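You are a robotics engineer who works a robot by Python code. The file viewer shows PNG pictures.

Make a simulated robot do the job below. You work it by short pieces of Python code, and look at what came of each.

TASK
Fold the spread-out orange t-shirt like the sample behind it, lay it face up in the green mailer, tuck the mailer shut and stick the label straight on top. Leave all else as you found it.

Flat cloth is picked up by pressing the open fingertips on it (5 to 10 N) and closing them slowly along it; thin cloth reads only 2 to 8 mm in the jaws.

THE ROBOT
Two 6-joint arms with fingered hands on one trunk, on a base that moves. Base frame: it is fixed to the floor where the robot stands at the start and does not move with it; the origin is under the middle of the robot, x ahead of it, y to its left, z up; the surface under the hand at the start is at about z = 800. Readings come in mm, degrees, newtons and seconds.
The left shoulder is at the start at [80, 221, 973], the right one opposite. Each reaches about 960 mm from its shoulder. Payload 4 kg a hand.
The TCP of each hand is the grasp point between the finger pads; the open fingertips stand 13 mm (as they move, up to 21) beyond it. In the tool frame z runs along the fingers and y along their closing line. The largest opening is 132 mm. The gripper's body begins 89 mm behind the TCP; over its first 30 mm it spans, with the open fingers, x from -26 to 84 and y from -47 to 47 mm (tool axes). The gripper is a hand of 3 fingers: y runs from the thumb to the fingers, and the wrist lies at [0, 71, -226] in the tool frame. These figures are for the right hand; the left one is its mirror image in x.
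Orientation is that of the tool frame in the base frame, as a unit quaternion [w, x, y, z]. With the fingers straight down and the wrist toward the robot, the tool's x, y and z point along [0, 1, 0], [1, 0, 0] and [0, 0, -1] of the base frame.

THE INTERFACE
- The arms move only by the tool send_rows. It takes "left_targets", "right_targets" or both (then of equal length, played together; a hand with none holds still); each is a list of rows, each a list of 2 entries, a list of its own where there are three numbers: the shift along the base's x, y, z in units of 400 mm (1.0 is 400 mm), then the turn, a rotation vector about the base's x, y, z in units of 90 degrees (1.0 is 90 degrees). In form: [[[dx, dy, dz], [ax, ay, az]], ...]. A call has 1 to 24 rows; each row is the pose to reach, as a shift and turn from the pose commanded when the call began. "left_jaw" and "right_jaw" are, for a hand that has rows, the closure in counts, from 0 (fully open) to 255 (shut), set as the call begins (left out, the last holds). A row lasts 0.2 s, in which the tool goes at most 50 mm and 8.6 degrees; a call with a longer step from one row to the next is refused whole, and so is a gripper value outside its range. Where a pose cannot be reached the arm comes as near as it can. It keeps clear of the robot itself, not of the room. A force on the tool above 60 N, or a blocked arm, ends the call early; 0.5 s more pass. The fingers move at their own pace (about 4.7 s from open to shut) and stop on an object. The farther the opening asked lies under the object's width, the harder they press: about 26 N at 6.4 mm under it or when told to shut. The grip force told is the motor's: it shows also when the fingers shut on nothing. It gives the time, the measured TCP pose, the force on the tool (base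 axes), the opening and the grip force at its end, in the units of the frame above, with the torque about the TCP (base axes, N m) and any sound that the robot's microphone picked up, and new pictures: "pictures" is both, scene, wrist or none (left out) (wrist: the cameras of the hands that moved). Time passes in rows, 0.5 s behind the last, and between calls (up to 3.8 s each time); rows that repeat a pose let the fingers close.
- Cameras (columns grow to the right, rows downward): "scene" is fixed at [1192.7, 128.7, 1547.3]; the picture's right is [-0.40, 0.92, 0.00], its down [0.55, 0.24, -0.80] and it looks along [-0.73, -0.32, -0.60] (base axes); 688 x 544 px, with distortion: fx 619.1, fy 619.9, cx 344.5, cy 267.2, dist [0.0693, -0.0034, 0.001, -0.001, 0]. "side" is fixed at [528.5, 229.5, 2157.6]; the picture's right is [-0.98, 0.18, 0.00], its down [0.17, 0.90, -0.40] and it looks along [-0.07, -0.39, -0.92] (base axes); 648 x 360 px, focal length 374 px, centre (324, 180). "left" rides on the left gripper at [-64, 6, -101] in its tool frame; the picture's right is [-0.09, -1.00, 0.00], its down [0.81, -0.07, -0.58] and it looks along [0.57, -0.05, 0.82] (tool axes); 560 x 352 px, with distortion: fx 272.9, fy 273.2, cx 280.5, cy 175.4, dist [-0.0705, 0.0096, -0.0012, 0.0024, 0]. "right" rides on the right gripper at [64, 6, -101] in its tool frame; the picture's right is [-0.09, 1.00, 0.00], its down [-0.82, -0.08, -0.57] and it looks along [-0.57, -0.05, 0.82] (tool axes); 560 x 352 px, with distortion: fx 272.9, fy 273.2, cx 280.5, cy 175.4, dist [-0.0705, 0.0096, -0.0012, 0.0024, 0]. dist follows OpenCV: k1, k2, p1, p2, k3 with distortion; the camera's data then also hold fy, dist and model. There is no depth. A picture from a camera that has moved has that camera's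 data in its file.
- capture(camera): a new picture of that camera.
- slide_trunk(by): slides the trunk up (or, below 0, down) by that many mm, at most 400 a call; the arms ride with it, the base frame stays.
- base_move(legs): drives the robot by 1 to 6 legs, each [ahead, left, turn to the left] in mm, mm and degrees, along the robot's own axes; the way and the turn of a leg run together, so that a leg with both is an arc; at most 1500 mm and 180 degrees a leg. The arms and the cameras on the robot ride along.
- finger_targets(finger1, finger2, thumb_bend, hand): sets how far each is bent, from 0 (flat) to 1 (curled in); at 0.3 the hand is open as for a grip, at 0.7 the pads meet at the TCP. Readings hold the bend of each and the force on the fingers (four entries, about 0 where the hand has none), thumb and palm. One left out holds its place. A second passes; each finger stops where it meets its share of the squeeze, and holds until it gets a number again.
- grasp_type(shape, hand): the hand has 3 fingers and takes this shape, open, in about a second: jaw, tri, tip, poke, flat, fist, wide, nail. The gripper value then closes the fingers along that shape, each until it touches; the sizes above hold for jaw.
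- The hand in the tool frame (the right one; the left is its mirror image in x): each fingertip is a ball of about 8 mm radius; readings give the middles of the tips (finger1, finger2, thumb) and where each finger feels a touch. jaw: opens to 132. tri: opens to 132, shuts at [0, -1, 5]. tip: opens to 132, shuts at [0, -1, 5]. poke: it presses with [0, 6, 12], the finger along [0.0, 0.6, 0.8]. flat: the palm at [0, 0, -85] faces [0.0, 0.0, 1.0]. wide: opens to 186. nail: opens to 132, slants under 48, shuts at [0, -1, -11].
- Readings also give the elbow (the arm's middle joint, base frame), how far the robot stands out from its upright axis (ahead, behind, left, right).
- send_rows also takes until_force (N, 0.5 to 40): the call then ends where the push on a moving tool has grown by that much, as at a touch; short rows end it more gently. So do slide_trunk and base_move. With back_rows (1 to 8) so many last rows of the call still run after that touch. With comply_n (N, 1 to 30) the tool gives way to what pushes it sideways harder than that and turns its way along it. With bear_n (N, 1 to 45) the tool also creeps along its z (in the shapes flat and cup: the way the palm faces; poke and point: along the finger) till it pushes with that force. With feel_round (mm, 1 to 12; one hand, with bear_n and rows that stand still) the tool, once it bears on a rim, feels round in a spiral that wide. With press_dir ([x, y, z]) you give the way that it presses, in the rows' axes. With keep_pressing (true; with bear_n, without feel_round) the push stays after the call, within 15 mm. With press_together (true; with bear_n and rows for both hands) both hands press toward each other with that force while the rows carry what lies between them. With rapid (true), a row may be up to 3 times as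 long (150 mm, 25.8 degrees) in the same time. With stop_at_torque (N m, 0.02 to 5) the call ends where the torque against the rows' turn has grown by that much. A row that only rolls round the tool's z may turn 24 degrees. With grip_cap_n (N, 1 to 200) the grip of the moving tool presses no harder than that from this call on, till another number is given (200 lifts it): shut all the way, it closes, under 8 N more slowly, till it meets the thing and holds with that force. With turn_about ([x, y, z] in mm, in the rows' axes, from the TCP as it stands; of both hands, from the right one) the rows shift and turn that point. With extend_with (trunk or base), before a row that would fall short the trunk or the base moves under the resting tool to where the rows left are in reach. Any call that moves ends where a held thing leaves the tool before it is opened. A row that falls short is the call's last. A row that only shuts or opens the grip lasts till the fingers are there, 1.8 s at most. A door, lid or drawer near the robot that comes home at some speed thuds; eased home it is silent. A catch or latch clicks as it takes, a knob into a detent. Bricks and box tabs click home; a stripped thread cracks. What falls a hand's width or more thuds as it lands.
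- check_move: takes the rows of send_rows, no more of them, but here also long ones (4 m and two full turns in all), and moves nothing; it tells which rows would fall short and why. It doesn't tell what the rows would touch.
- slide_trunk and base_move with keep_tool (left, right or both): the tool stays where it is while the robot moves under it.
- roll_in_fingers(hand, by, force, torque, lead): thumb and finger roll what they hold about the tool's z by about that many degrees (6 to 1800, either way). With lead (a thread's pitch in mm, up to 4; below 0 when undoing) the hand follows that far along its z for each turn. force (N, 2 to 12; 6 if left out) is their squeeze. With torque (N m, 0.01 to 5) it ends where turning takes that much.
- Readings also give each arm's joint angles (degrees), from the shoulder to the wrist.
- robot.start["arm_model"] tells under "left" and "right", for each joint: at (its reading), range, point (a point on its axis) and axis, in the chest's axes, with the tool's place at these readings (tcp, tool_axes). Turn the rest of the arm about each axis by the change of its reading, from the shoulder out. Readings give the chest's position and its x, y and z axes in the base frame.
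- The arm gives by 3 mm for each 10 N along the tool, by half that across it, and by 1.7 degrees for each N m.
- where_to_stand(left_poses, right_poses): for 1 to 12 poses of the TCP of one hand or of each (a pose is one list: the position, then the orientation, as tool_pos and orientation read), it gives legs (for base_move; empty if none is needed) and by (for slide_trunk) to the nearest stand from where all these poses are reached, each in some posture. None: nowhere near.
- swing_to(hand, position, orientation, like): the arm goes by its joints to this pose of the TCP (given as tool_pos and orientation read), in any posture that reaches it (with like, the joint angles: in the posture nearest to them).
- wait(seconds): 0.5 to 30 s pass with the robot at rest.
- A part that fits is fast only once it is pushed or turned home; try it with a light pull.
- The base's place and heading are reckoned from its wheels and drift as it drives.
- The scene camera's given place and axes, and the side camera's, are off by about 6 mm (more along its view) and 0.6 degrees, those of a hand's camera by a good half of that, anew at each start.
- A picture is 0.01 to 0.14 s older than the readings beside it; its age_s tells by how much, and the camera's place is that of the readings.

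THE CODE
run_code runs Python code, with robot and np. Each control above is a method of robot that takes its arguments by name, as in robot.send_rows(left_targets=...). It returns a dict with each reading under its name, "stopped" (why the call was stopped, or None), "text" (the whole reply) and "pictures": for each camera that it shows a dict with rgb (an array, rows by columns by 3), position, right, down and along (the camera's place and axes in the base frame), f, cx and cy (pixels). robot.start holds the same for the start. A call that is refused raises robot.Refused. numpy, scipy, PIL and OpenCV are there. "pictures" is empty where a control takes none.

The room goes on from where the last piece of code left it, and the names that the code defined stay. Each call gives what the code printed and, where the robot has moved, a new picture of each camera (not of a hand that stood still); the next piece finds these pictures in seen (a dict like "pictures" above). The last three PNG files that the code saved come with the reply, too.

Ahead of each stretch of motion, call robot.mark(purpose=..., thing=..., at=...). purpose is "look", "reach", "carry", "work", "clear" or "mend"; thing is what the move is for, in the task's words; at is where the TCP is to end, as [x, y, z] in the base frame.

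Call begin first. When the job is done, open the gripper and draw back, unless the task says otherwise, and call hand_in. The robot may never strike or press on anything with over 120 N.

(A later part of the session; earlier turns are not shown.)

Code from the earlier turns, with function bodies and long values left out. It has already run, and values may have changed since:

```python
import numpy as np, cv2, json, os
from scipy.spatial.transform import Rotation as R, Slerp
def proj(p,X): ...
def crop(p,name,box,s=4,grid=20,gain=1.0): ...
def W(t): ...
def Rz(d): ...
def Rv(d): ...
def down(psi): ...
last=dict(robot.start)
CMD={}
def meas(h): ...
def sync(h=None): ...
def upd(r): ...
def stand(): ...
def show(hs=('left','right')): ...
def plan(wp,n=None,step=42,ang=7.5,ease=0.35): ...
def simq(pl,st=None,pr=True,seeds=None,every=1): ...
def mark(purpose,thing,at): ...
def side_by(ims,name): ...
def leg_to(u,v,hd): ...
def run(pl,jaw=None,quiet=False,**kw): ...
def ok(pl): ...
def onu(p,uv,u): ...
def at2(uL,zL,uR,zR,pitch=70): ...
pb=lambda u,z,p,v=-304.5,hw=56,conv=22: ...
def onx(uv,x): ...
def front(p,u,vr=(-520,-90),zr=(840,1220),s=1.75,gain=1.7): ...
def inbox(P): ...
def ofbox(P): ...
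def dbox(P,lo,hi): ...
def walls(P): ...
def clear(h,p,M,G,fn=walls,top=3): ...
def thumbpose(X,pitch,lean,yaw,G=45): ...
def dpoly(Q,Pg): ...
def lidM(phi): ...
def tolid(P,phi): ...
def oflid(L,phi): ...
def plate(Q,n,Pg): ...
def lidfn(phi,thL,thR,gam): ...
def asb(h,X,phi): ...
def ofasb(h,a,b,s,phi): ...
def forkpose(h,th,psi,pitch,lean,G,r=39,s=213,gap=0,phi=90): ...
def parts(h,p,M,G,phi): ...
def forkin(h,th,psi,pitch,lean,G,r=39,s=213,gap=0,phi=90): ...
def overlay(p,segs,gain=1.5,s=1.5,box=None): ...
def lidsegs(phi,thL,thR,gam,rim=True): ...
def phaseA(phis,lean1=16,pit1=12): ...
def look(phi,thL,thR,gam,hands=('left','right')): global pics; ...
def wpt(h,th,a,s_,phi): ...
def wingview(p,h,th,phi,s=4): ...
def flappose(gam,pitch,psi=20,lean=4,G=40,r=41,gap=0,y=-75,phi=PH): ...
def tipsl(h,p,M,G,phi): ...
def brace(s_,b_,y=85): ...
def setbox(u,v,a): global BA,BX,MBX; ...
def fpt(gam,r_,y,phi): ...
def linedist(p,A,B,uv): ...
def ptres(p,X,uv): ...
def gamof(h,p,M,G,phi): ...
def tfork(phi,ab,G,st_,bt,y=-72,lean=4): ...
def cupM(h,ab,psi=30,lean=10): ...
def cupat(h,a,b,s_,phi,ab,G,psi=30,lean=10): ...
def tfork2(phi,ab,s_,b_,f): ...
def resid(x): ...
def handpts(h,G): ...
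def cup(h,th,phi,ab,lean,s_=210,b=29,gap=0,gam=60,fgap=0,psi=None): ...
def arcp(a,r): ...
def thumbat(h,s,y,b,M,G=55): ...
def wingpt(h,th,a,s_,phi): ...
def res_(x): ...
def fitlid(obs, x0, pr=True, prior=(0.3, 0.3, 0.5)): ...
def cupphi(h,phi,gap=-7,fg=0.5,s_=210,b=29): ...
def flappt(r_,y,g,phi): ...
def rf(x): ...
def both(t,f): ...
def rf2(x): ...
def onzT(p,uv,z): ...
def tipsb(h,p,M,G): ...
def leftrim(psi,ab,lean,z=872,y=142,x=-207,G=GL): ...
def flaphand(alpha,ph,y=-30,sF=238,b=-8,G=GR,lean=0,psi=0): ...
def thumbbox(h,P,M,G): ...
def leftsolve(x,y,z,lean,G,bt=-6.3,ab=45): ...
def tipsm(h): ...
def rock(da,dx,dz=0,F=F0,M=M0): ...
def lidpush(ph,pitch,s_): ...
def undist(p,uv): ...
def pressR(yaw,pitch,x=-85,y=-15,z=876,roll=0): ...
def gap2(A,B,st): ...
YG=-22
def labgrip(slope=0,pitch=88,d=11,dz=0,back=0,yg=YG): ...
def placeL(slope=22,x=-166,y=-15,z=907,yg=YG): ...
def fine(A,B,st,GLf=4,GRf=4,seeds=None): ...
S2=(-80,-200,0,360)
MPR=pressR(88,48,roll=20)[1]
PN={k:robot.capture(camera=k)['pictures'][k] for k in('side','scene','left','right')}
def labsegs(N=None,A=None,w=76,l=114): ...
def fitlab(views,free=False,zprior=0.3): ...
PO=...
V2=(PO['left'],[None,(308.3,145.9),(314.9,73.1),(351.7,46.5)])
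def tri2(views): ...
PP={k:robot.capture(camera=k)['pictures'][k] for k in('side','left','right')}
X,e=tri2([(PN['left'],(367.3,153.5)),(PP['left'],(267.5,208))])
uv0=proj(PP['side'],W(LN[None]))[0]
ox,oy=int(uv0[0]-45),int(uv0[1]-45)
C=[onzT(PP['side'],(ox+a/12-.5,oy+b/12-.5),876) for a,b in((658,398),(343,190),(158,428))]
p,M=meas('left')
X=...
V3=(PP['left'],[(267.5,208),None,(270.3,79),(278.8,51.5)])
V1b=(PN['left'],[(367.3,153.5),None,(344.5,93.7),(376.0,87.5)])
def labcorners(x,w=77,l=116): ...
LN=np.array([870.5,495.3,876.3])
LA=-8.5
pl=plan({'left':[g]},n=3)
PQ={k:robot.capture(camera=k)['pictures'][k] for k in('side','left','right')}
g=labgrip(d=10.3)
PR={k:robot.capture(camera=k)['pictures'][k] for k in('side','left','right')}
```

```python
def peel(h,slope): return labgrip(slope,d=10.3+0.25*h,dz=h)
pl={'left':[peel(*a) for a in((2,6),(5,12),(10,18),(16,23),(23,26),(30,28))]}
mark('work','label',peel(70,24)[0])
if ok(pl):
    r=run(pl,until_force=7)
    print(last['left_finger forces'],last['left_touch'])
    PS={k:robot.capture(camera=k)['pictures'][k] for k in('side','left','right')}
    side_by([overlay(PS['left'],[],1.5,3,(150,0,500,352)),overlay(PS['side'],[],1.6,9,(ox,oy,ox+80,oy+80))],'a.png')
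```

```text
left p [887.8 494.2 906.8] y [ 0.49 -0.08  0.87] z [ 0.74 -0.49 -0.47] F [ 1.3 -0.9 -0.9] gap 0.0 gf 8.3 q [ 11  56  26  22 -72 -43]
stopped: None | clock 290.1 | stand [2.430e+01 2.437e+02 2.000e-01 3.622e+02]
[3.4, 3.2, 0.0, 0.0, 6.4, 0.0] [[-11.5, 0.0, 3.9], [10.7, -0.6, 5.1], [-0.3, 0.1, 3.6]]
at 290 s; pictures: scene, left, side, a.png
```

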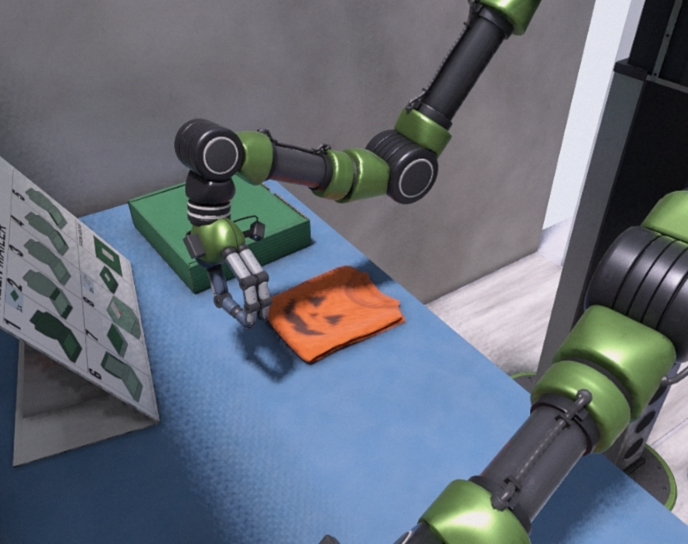

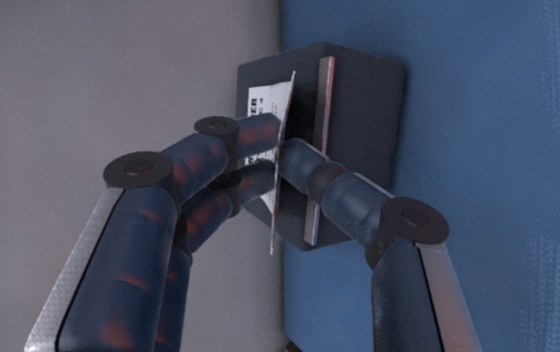

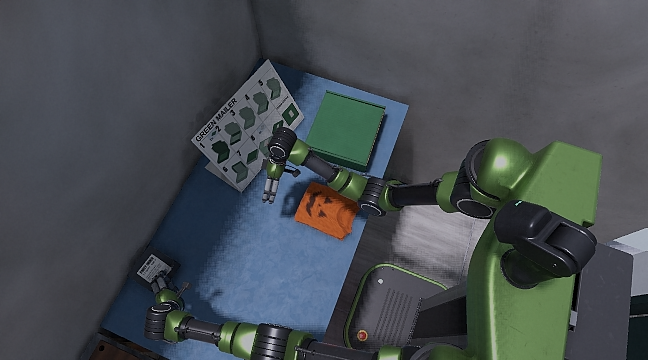

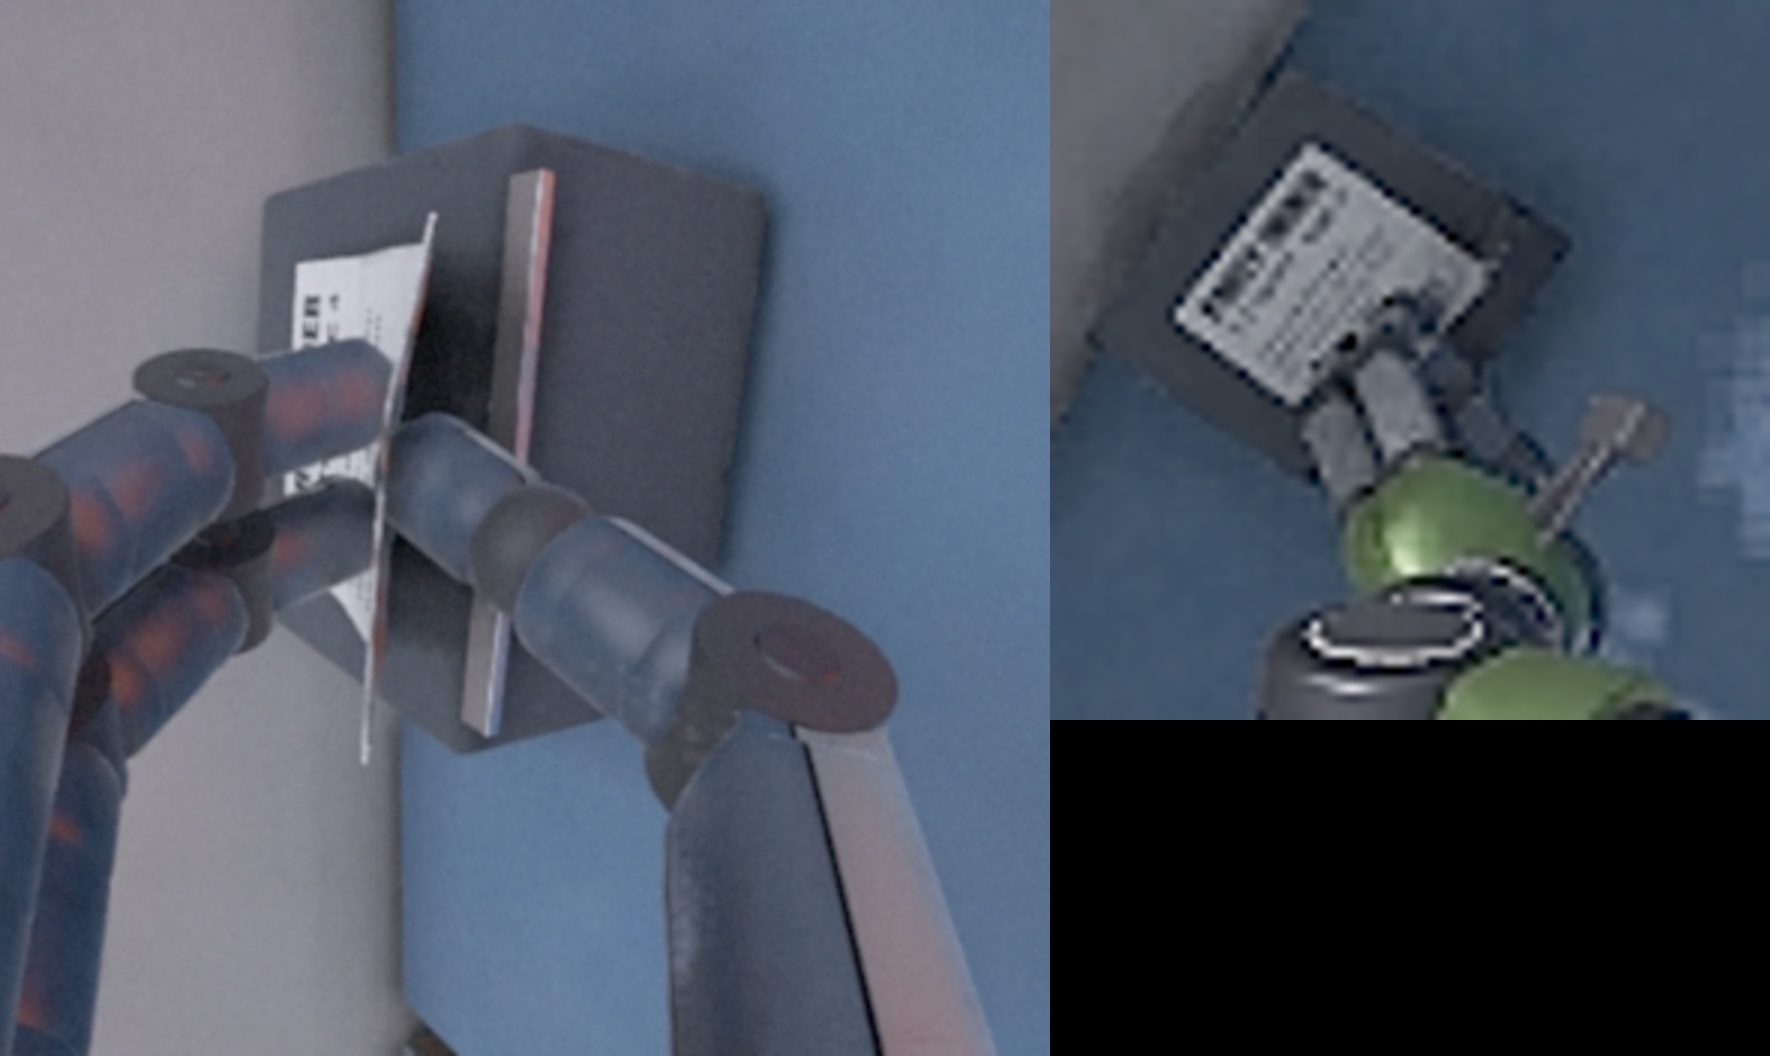

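```python
pl={'left':[labgrip(sl,d=d,dz=h) for h,sl,d in((39,29,20),(50,29,22.5),(62,27,23),(76,23,20),(90,18,12))]}
if ok(pl):
    r=run(pl,until_force=7)
    print(last['left_finger forces'],last['left_touch'])
    PS2={k:robot.capture(camera=k)['pictures'][k] for k in('side','left','right')}
    side_by([overlay(PS2['left'],[],1.5,3,(150,0,500,352)),overlay(PS2['side'],[],1.6,9,(ox-10,oy,ox+80,oy+90))],'a.png')
    overlay(PS2['right'],[],1.5,3).save('b.png')
```

```text
left p [882.5 494.4 966.5] y [ 0.34 -0.06  0.94] z [ 0.81 -0.5  -0.32] F [ 2.1 -0.9 -1. ] gap 0.0 gf 8.4 q [ 12  45  53  25 -78 -41]
stopped: None | clock 294.1 | stand [2.430e+01 2.436e+02 2.000e-01 3.622e+02]
[3.5, 3.1, 0.0, 0.0, 6.4, 0.0] [[-11.8, 0.1, 3.9], [10.9, -0.2, 4.2], [0.3, -0.9, 4.1]]
at 294 s; pictures: scene, left, side, a.png, b.png
```

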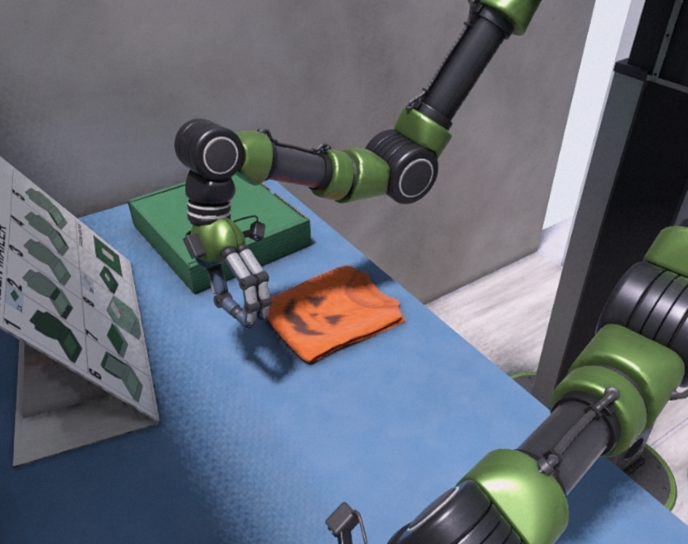

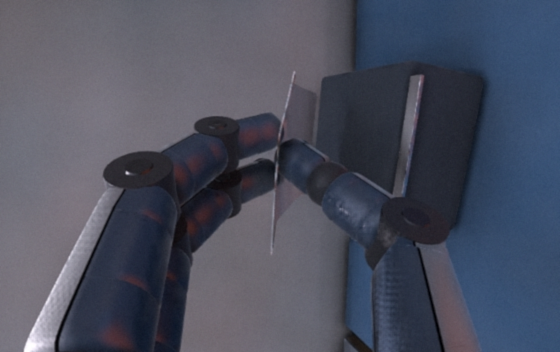

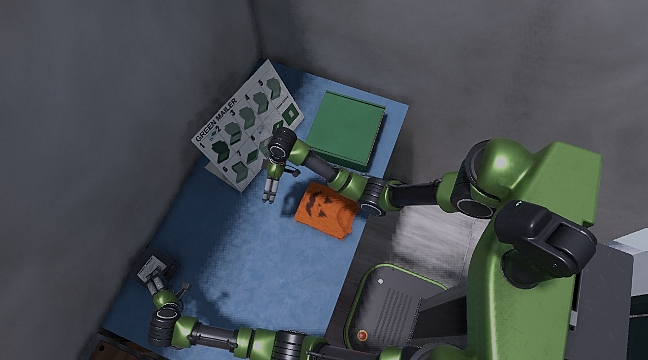

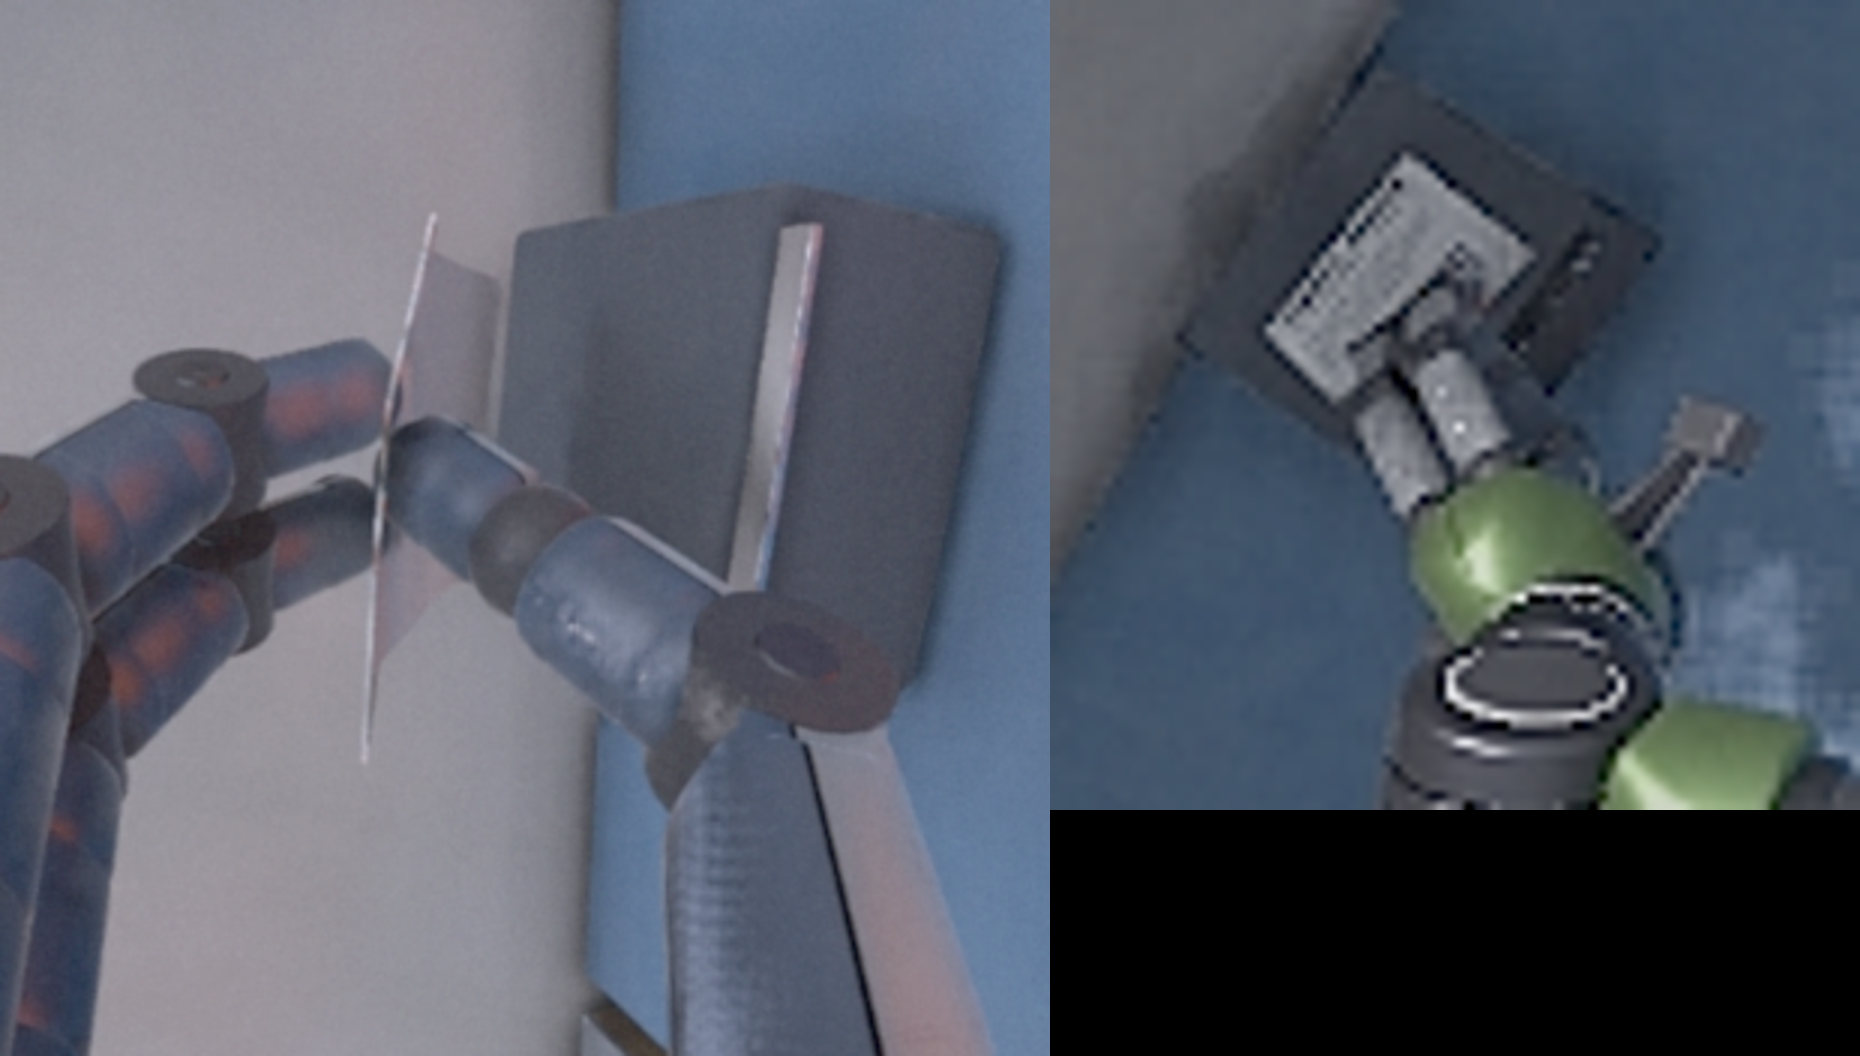

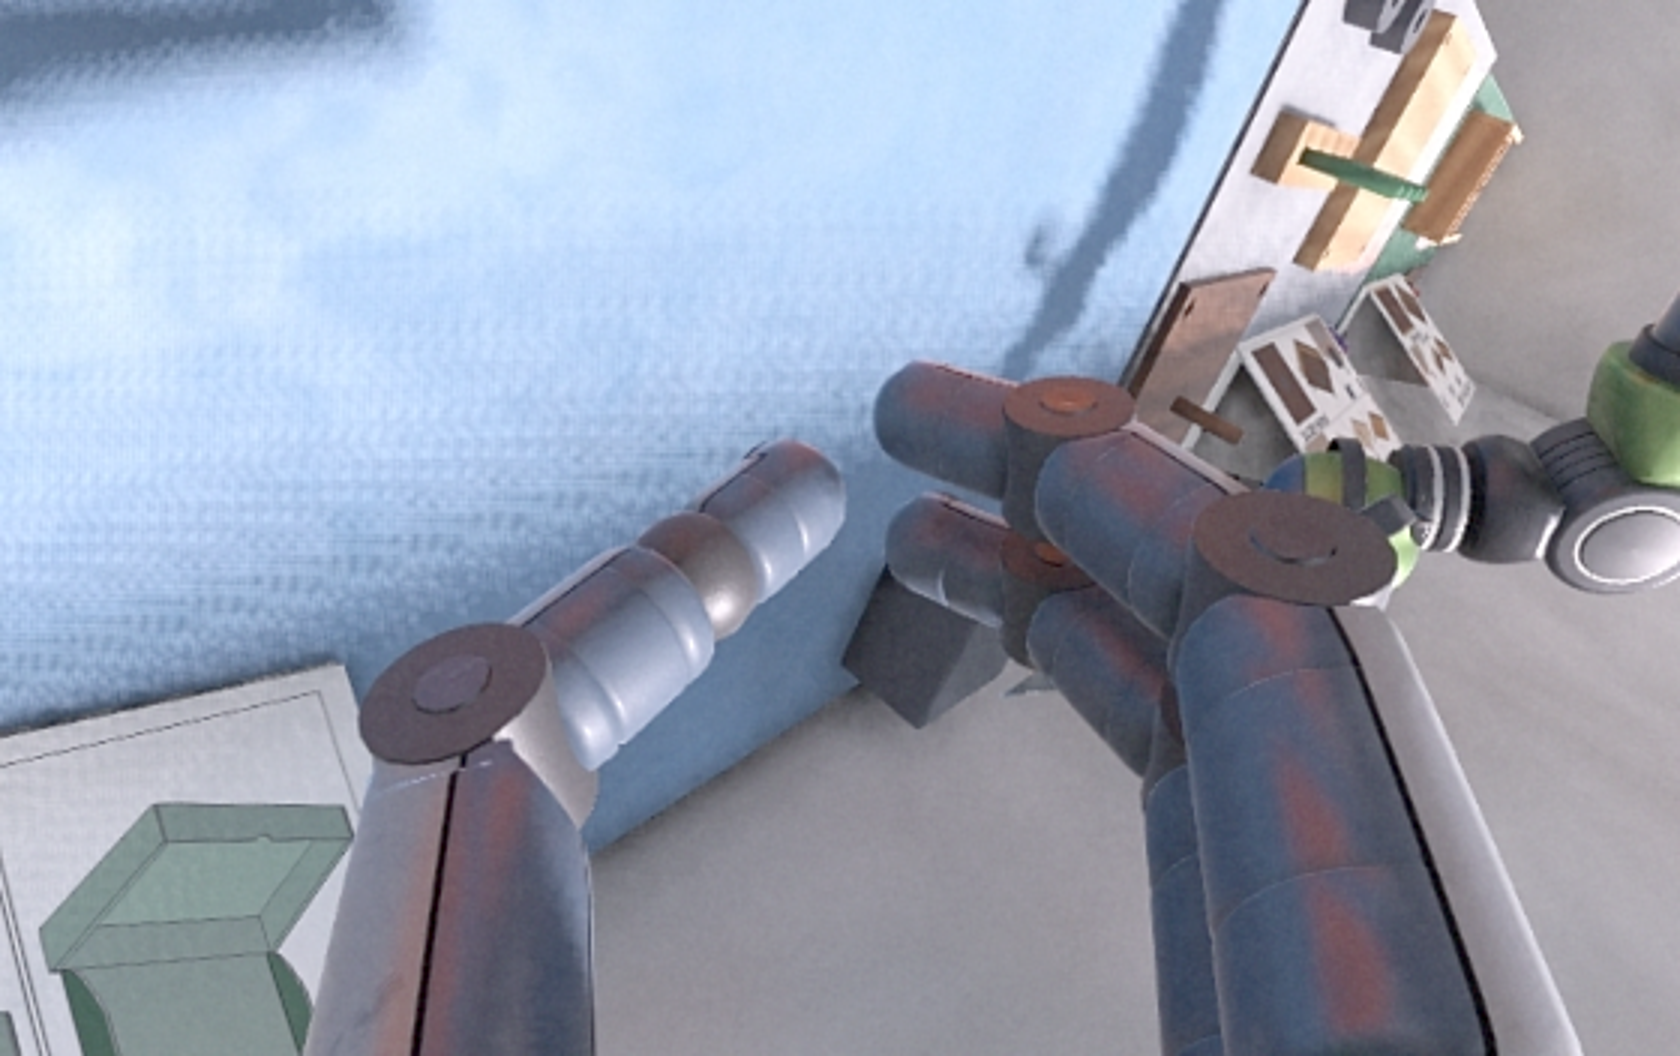

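```python
St=stand()
def toS1(pose,S=S2): return (Rz(St[2]-S[2])@(pose[0]-[S[0],S[1],0])+[St[0],St[1],0],Rz(St[2]-S[2])@pose[1])
hovL=placeL(slope=16,x=-165,y=-15,z=962); hovR=(np.array([640,-322,985.]),MPR)
print(hovL[0].round(),fine(hovL,hovR,S2))
tL,tR=toS1(hovL),toS1(hovR)
pl=plan({'left':[tL],'right':[tR]},step=46); print(len(pl['left']))
for i in range(0,len(pl['left']),2): print(i,pl['left'][i][0].round(),fine(pl['left'][i],pl['right'][i],tuple(St))[:3])
simq(pl,every=4); print(ok(pl))
# what the right camera would see
def fakecam(h,pose):
    p0,M0=meas(h); c=dict(PS2[h]); Rw=np.array([W(e) for e in np.eye(3)]).T; dR=Rw@pose[1]@M0.T@Rw.T
    c['position']=W(pose[0])+dR@(np.array(c['position'])-W(p0))
    for k in('right','down','along'): c[k]=dR@np.array(c[k])
    return c
fc=fakecam('right',hovR)
for nm,X in(('far L',(-75,23,912)),('far R',(-75,-53,912)),('near L',(-175,23,965)),('near R',(-175,-53,965)),('lid BL',(0,145,868)),('lid FL',(-257,145,868)),('lid mid L',(-120,145,868)),('lid back c',(0,0,868))): print(nm,proj(fc,W(ofbox(X)[None]))[0].round())
```

```text
[ 511. -319.  962.] (51, 'cam', 'elbow', 'room', 62, {'left': ([-39, 10, 107, -7, -85, 22], 0, 30, [328, -247, 1095]), 'right': ([2, 44, 67, 11, -100, -106], 0, 15, [619, -446, 1185])})
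13
0 [869. 475. 966.] (310, 'cam', 'f2d')
2 [835. 429. 966.] (256, 'cam', 'f2d')
4 [790. 366. 965.] (190, 'cam', 'f2d')
6 [735. 291. 964.] (122, 'f1d', 'f2d')
8 [684. 221. 963.] (61, 'f1d', 'f1d')
10 [644. 166. 962.] (60, 'f1d', 'f1d')
12 [615. 127. 962.] (52, 'cam', 'elbow')
l 0 [869 475 966] q [ 11  41  60  24 -80 -38] e0 m35 elb [ 372  516 1078] wr [ 709  581 1104]
l 4 [790 366 965] q [ -1  24  88  18 -85 -20] e0 m30 elb [ 291  464 1009] wr [ 622  462 1101]
l 8 [684 221 963] q [-22  12 105   4 -84   4] e0 m31 elb [208 422 976] wr [ 506  302 1097]
l 12 [615 127 962] q [-39  10 107  -7 -84  22] e0 m31 elb [183 400 973] wr [ 433  198 1095]
r 0 [680 126 955] q [   2   32   84   10 -104 -104] e0 m11 elb [ 335   15 1038] wr [ 658    4 1156]
r 4 [700 126 964] q [   2   36   79   10 -103 -105] e0 m12 elb [ 354   14 1053] wr [ 679    3 1165]
r 8 [727 125 977] q [   2   41   72   10 -101 -105] e0 m14 elb [ 378   13 1077] wr [ 707    1 1177]
r 12 [745 124 985] q [   2   44   67   11  -99 -106] e0 m16 elb [ 393   13 1094] wr [ 725    1 1185]
True
far L [265.  27.]
far R [140.  20.]
near L [ 434. -237.]
near R [-10000. -10000.]
lid BL [299.  93.]
lid FL [ 404. -268.]
lid mid L [335. -30.]
lid back c [186. 114.]
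at 294 s; pictures: scene, side
```

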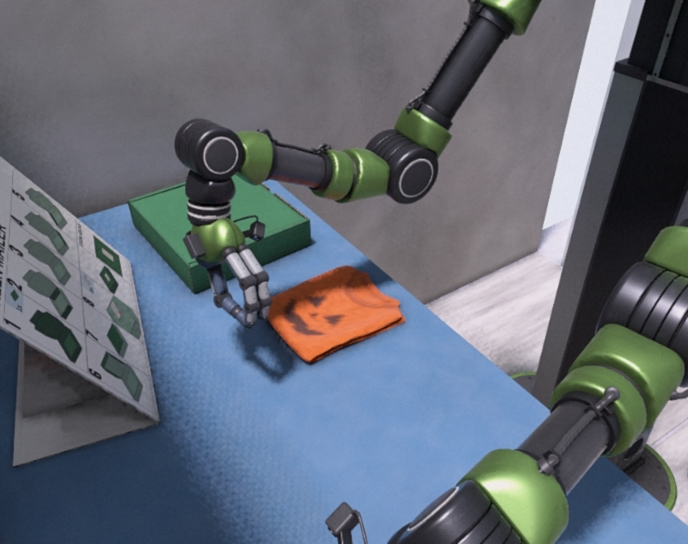

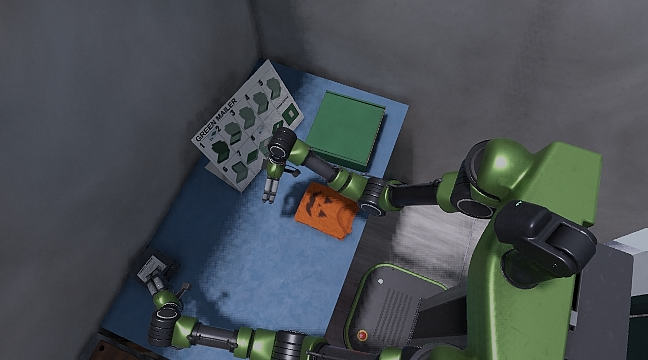

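```python
hovL=placeL(slope=16,x=-172,y=-12,z=960); hovR=(np.array([608,-322,990.]),MPR)
print(fine(hovL,hovR,S2))
tL,tR=toS1(hovL),toS1(hovR)
mid=(np.array([690,290,963.]),(R.from_matrix([CMD['left'][1],tL[1]]).mean([0.4,0.6])).as_matrix())
plL=plan({'left':[mid,tL]},step=46)['left']; n=len(plL)
plR=plan({'right':[tR]},n=5)['right']; pl={'left':plL,'right':plR+[plR[-1]]*(n-5)}
def labpts(p,M,slope):   # rough shape of the hanging label
    B=M@(Rv(slope)@Rz(YG)@Rv(-88)@down(0)).T; out=[]
    for t in np.linspace(0,1,6):
        for y in(-38,0,38): out.append(p+B@[-10+100*t,y,-(110*t*np.sin(np.radians(slope))+24*t*t)])
    return np.array(out)
for i in range(n):
    Pt,Rr_,N=handpts('right',5); Pw=pl['right'][i][0]+Pt@pl['right'][i][1].T; Lp=labpts(*pl['left'][i],16)
    print(i,fine(pl['left'][i],pl['right'][i],tuple(St))[0],round((np.linalg.norm(Pw[:,None]-Lp[None],axis=2)-Rr_[:,None]).min()),end=' | ')
if ok(pl):
    mark('carry','label',placeL(28,-166,-15,893)[0])
    r=run(pl)
    print(last['left_finger forces'])
    if not r['stopped']:
        r=upd(robot.base_move(legs=[leg_to(S2[0],S2[1],0)])); sync(); show()
    pics={k:robot.capture(camera=k)['pictures'][k] for k in('side','scene','left','right')}; PT=dict(pics)
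    side_by([overlay(pics['scene'],[],1.3,4.2,(110,80,350,310)),overlay(pics['side'],[],1.6,7,(290,60,400,190))],'b.png')
    side_by([overlay(pics[k],lidsegs(0,90,90,90),s=1.6) for k in('left','right')],'c.png')
```

```text
(45, 'cam', 'elbow', 'room', 62, {'left': ([-40, 9, 108, -7, -85, 22], 0, 30, [321, -245, 1093]), 'right': ([2, 39, 78, 11, -105, -105], 0, 10, [587, -446, 1190])})
0 312 333 | 1 289 305 | 2 265 274 | 3 239 240 | 4 214 204 | 5 181 167 | 6 144 132 | 7 112 101 | 8 83 73 | 9 64 54 | 10 58 51 | 11 61 56 | 12 46 61 | left p [608.1 130.1 960. ] y [0.31 0.01 0.95] z [ 0.9  -0.31 -0.29] F [ 2.5 -1.3 -0.9] gap 0.0 gf 8.1 q [-39   9 108  -7 -84  22]
right p [712.9 125.2 990.3] y [-0.37  0.62  0.7 ] z [-0.02  0.74 -0.67] F [-0.3  0.5 -1.5] gap 5.1 gf 0.0 q [   2   39   78   11 -104 -105]
stopped: None | clock 298.0 | stand [2.300e+01 2.423e+02 2.000e-01 3.622e+02]
[3.3, 3.2, 0.1, 0.0, 6.4, 0.0]
left p [ 504.9 -313.1  959.8] y [0.31 0.   0.95] z [ 0.9  -0.31 -0.29] F [ 2.  -1.2 -1.3] gap 0.0 gf 8.3 q [-39   9 108  -7 -84  22]
right p [ 609.9 -318.2  990.1] y [-0.37  0.62  0.7 ] z [-0.02  0.74 -0.67] F [-0.2  0.9 -1.3] gap 5.1 gf 0.0 q [   2   39   78   11 -104 -105]
stopped: None | clock 301.3 | stand [-8.020e+01 -2.021e+02  3.000e-01  3.622e+02]
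at 301 s; pictures: scene, right, left, side, b.png, c.png
```

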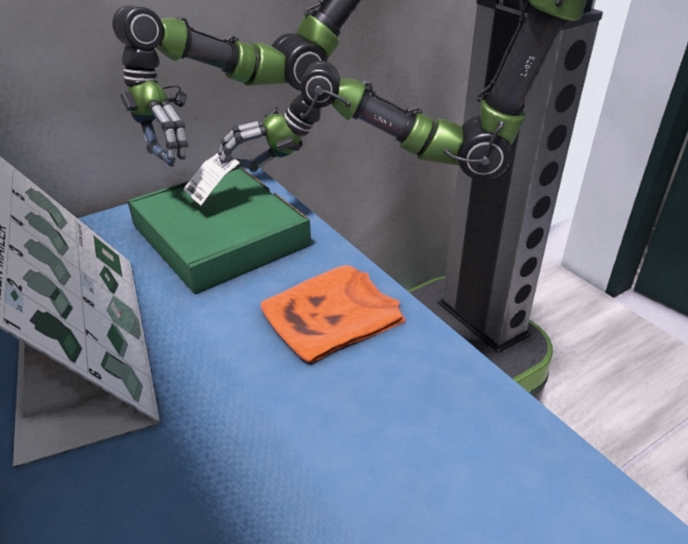

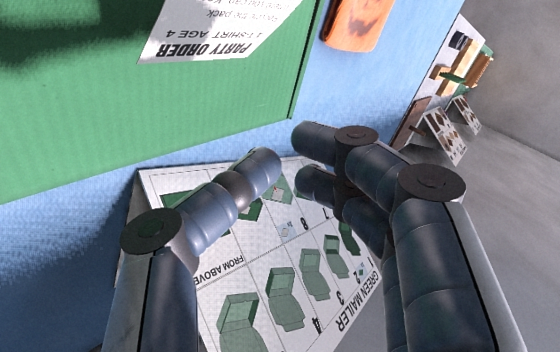

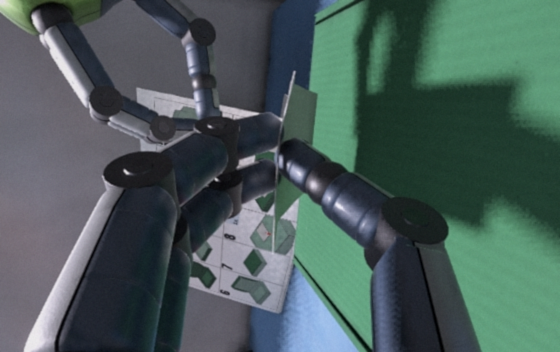

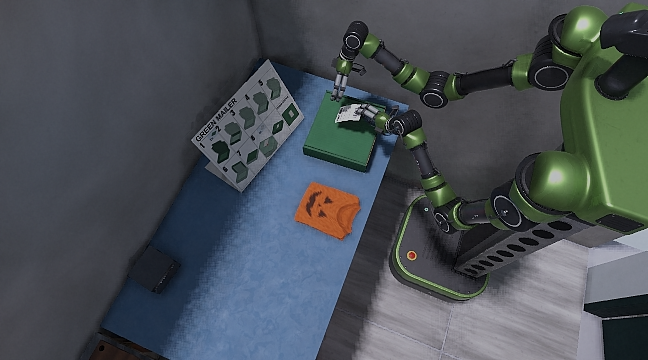

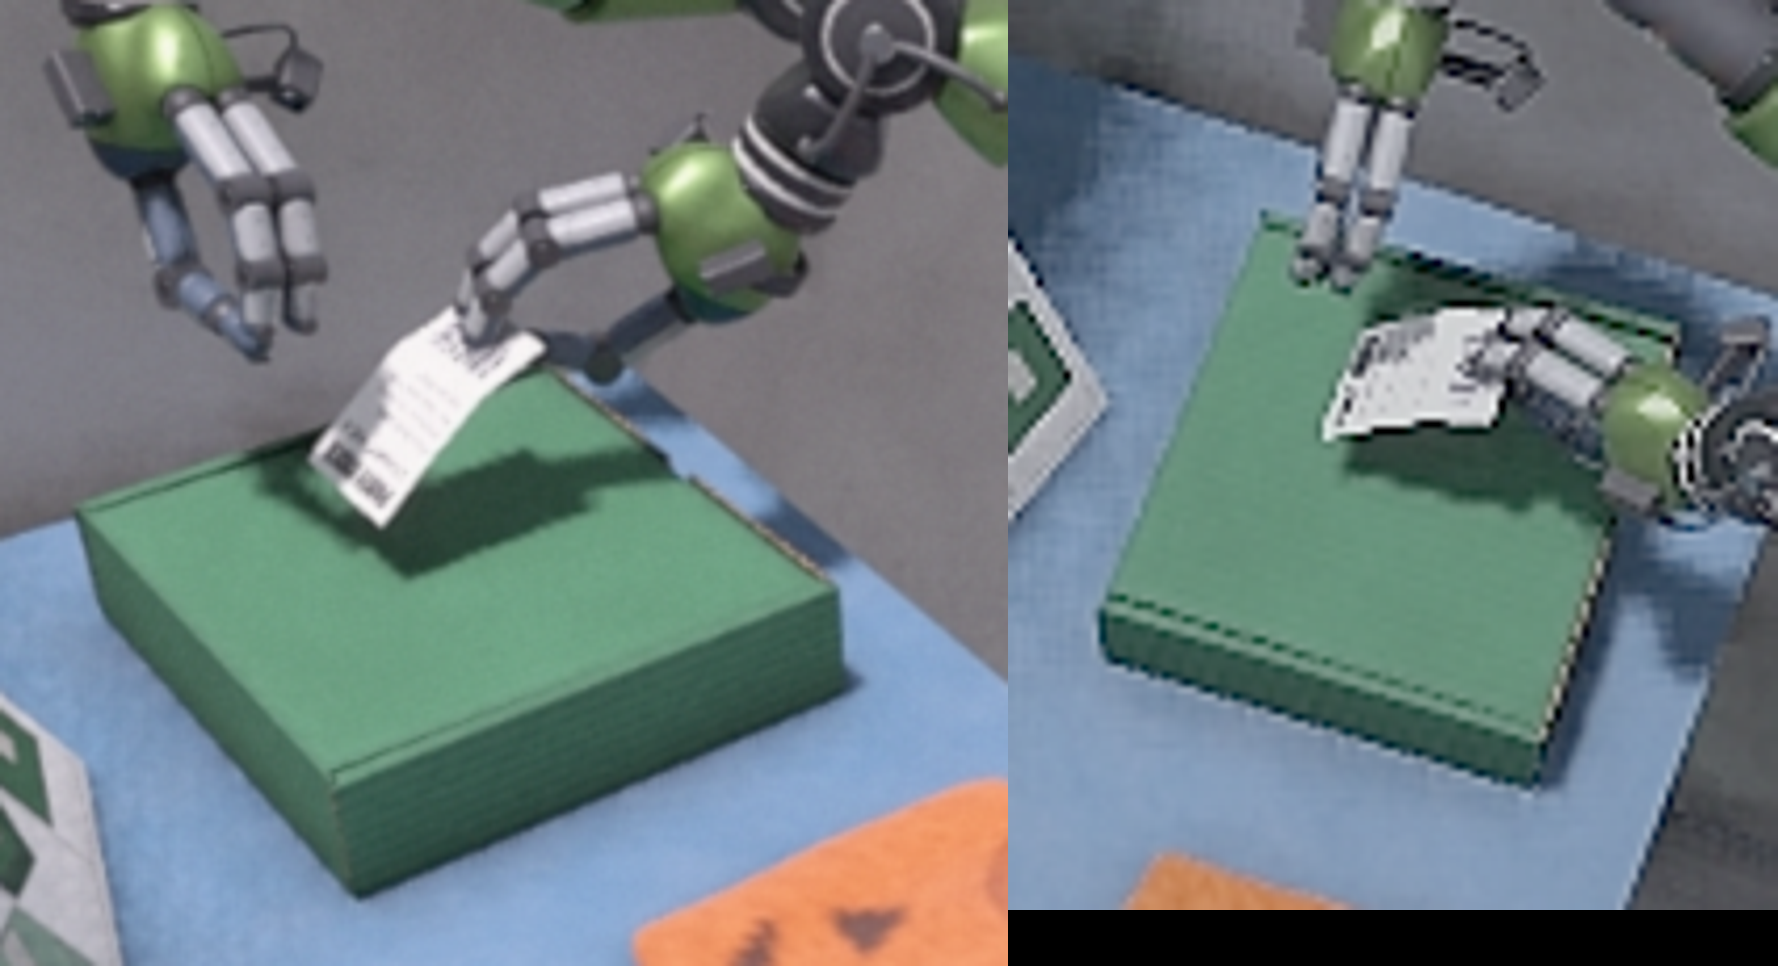

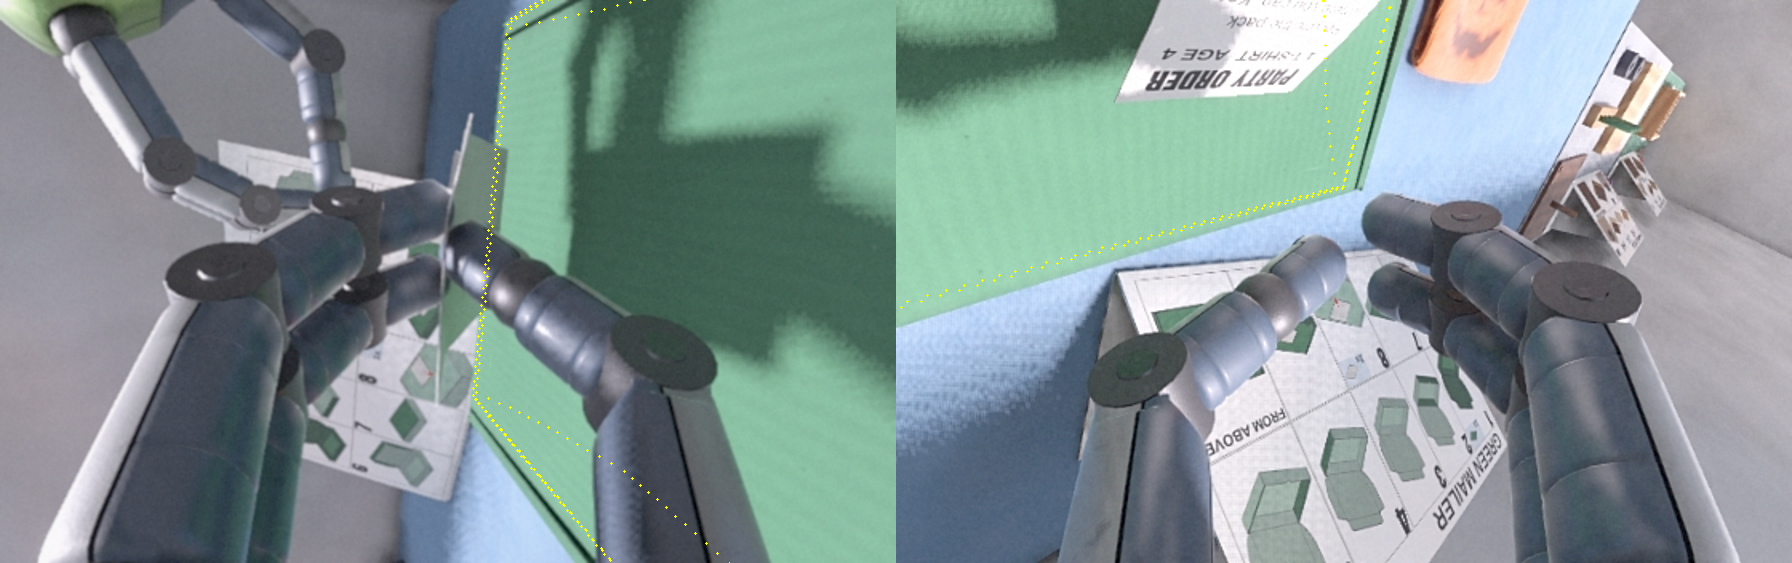

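```python
crop(pics['right'],'a.png',(0,0,340,220),s=5,grid=20,gain=1.2)
crop(pics['left'],'b.png',(250,0,450,352),s=4,grid=20,gain=1.8)
crop(pics['scene'],'c.png',(120,140,320,300),s=8,grid=20,gain=1.2)
```

```text
at 301 s; pictures: a.png, b.png, c.png
```

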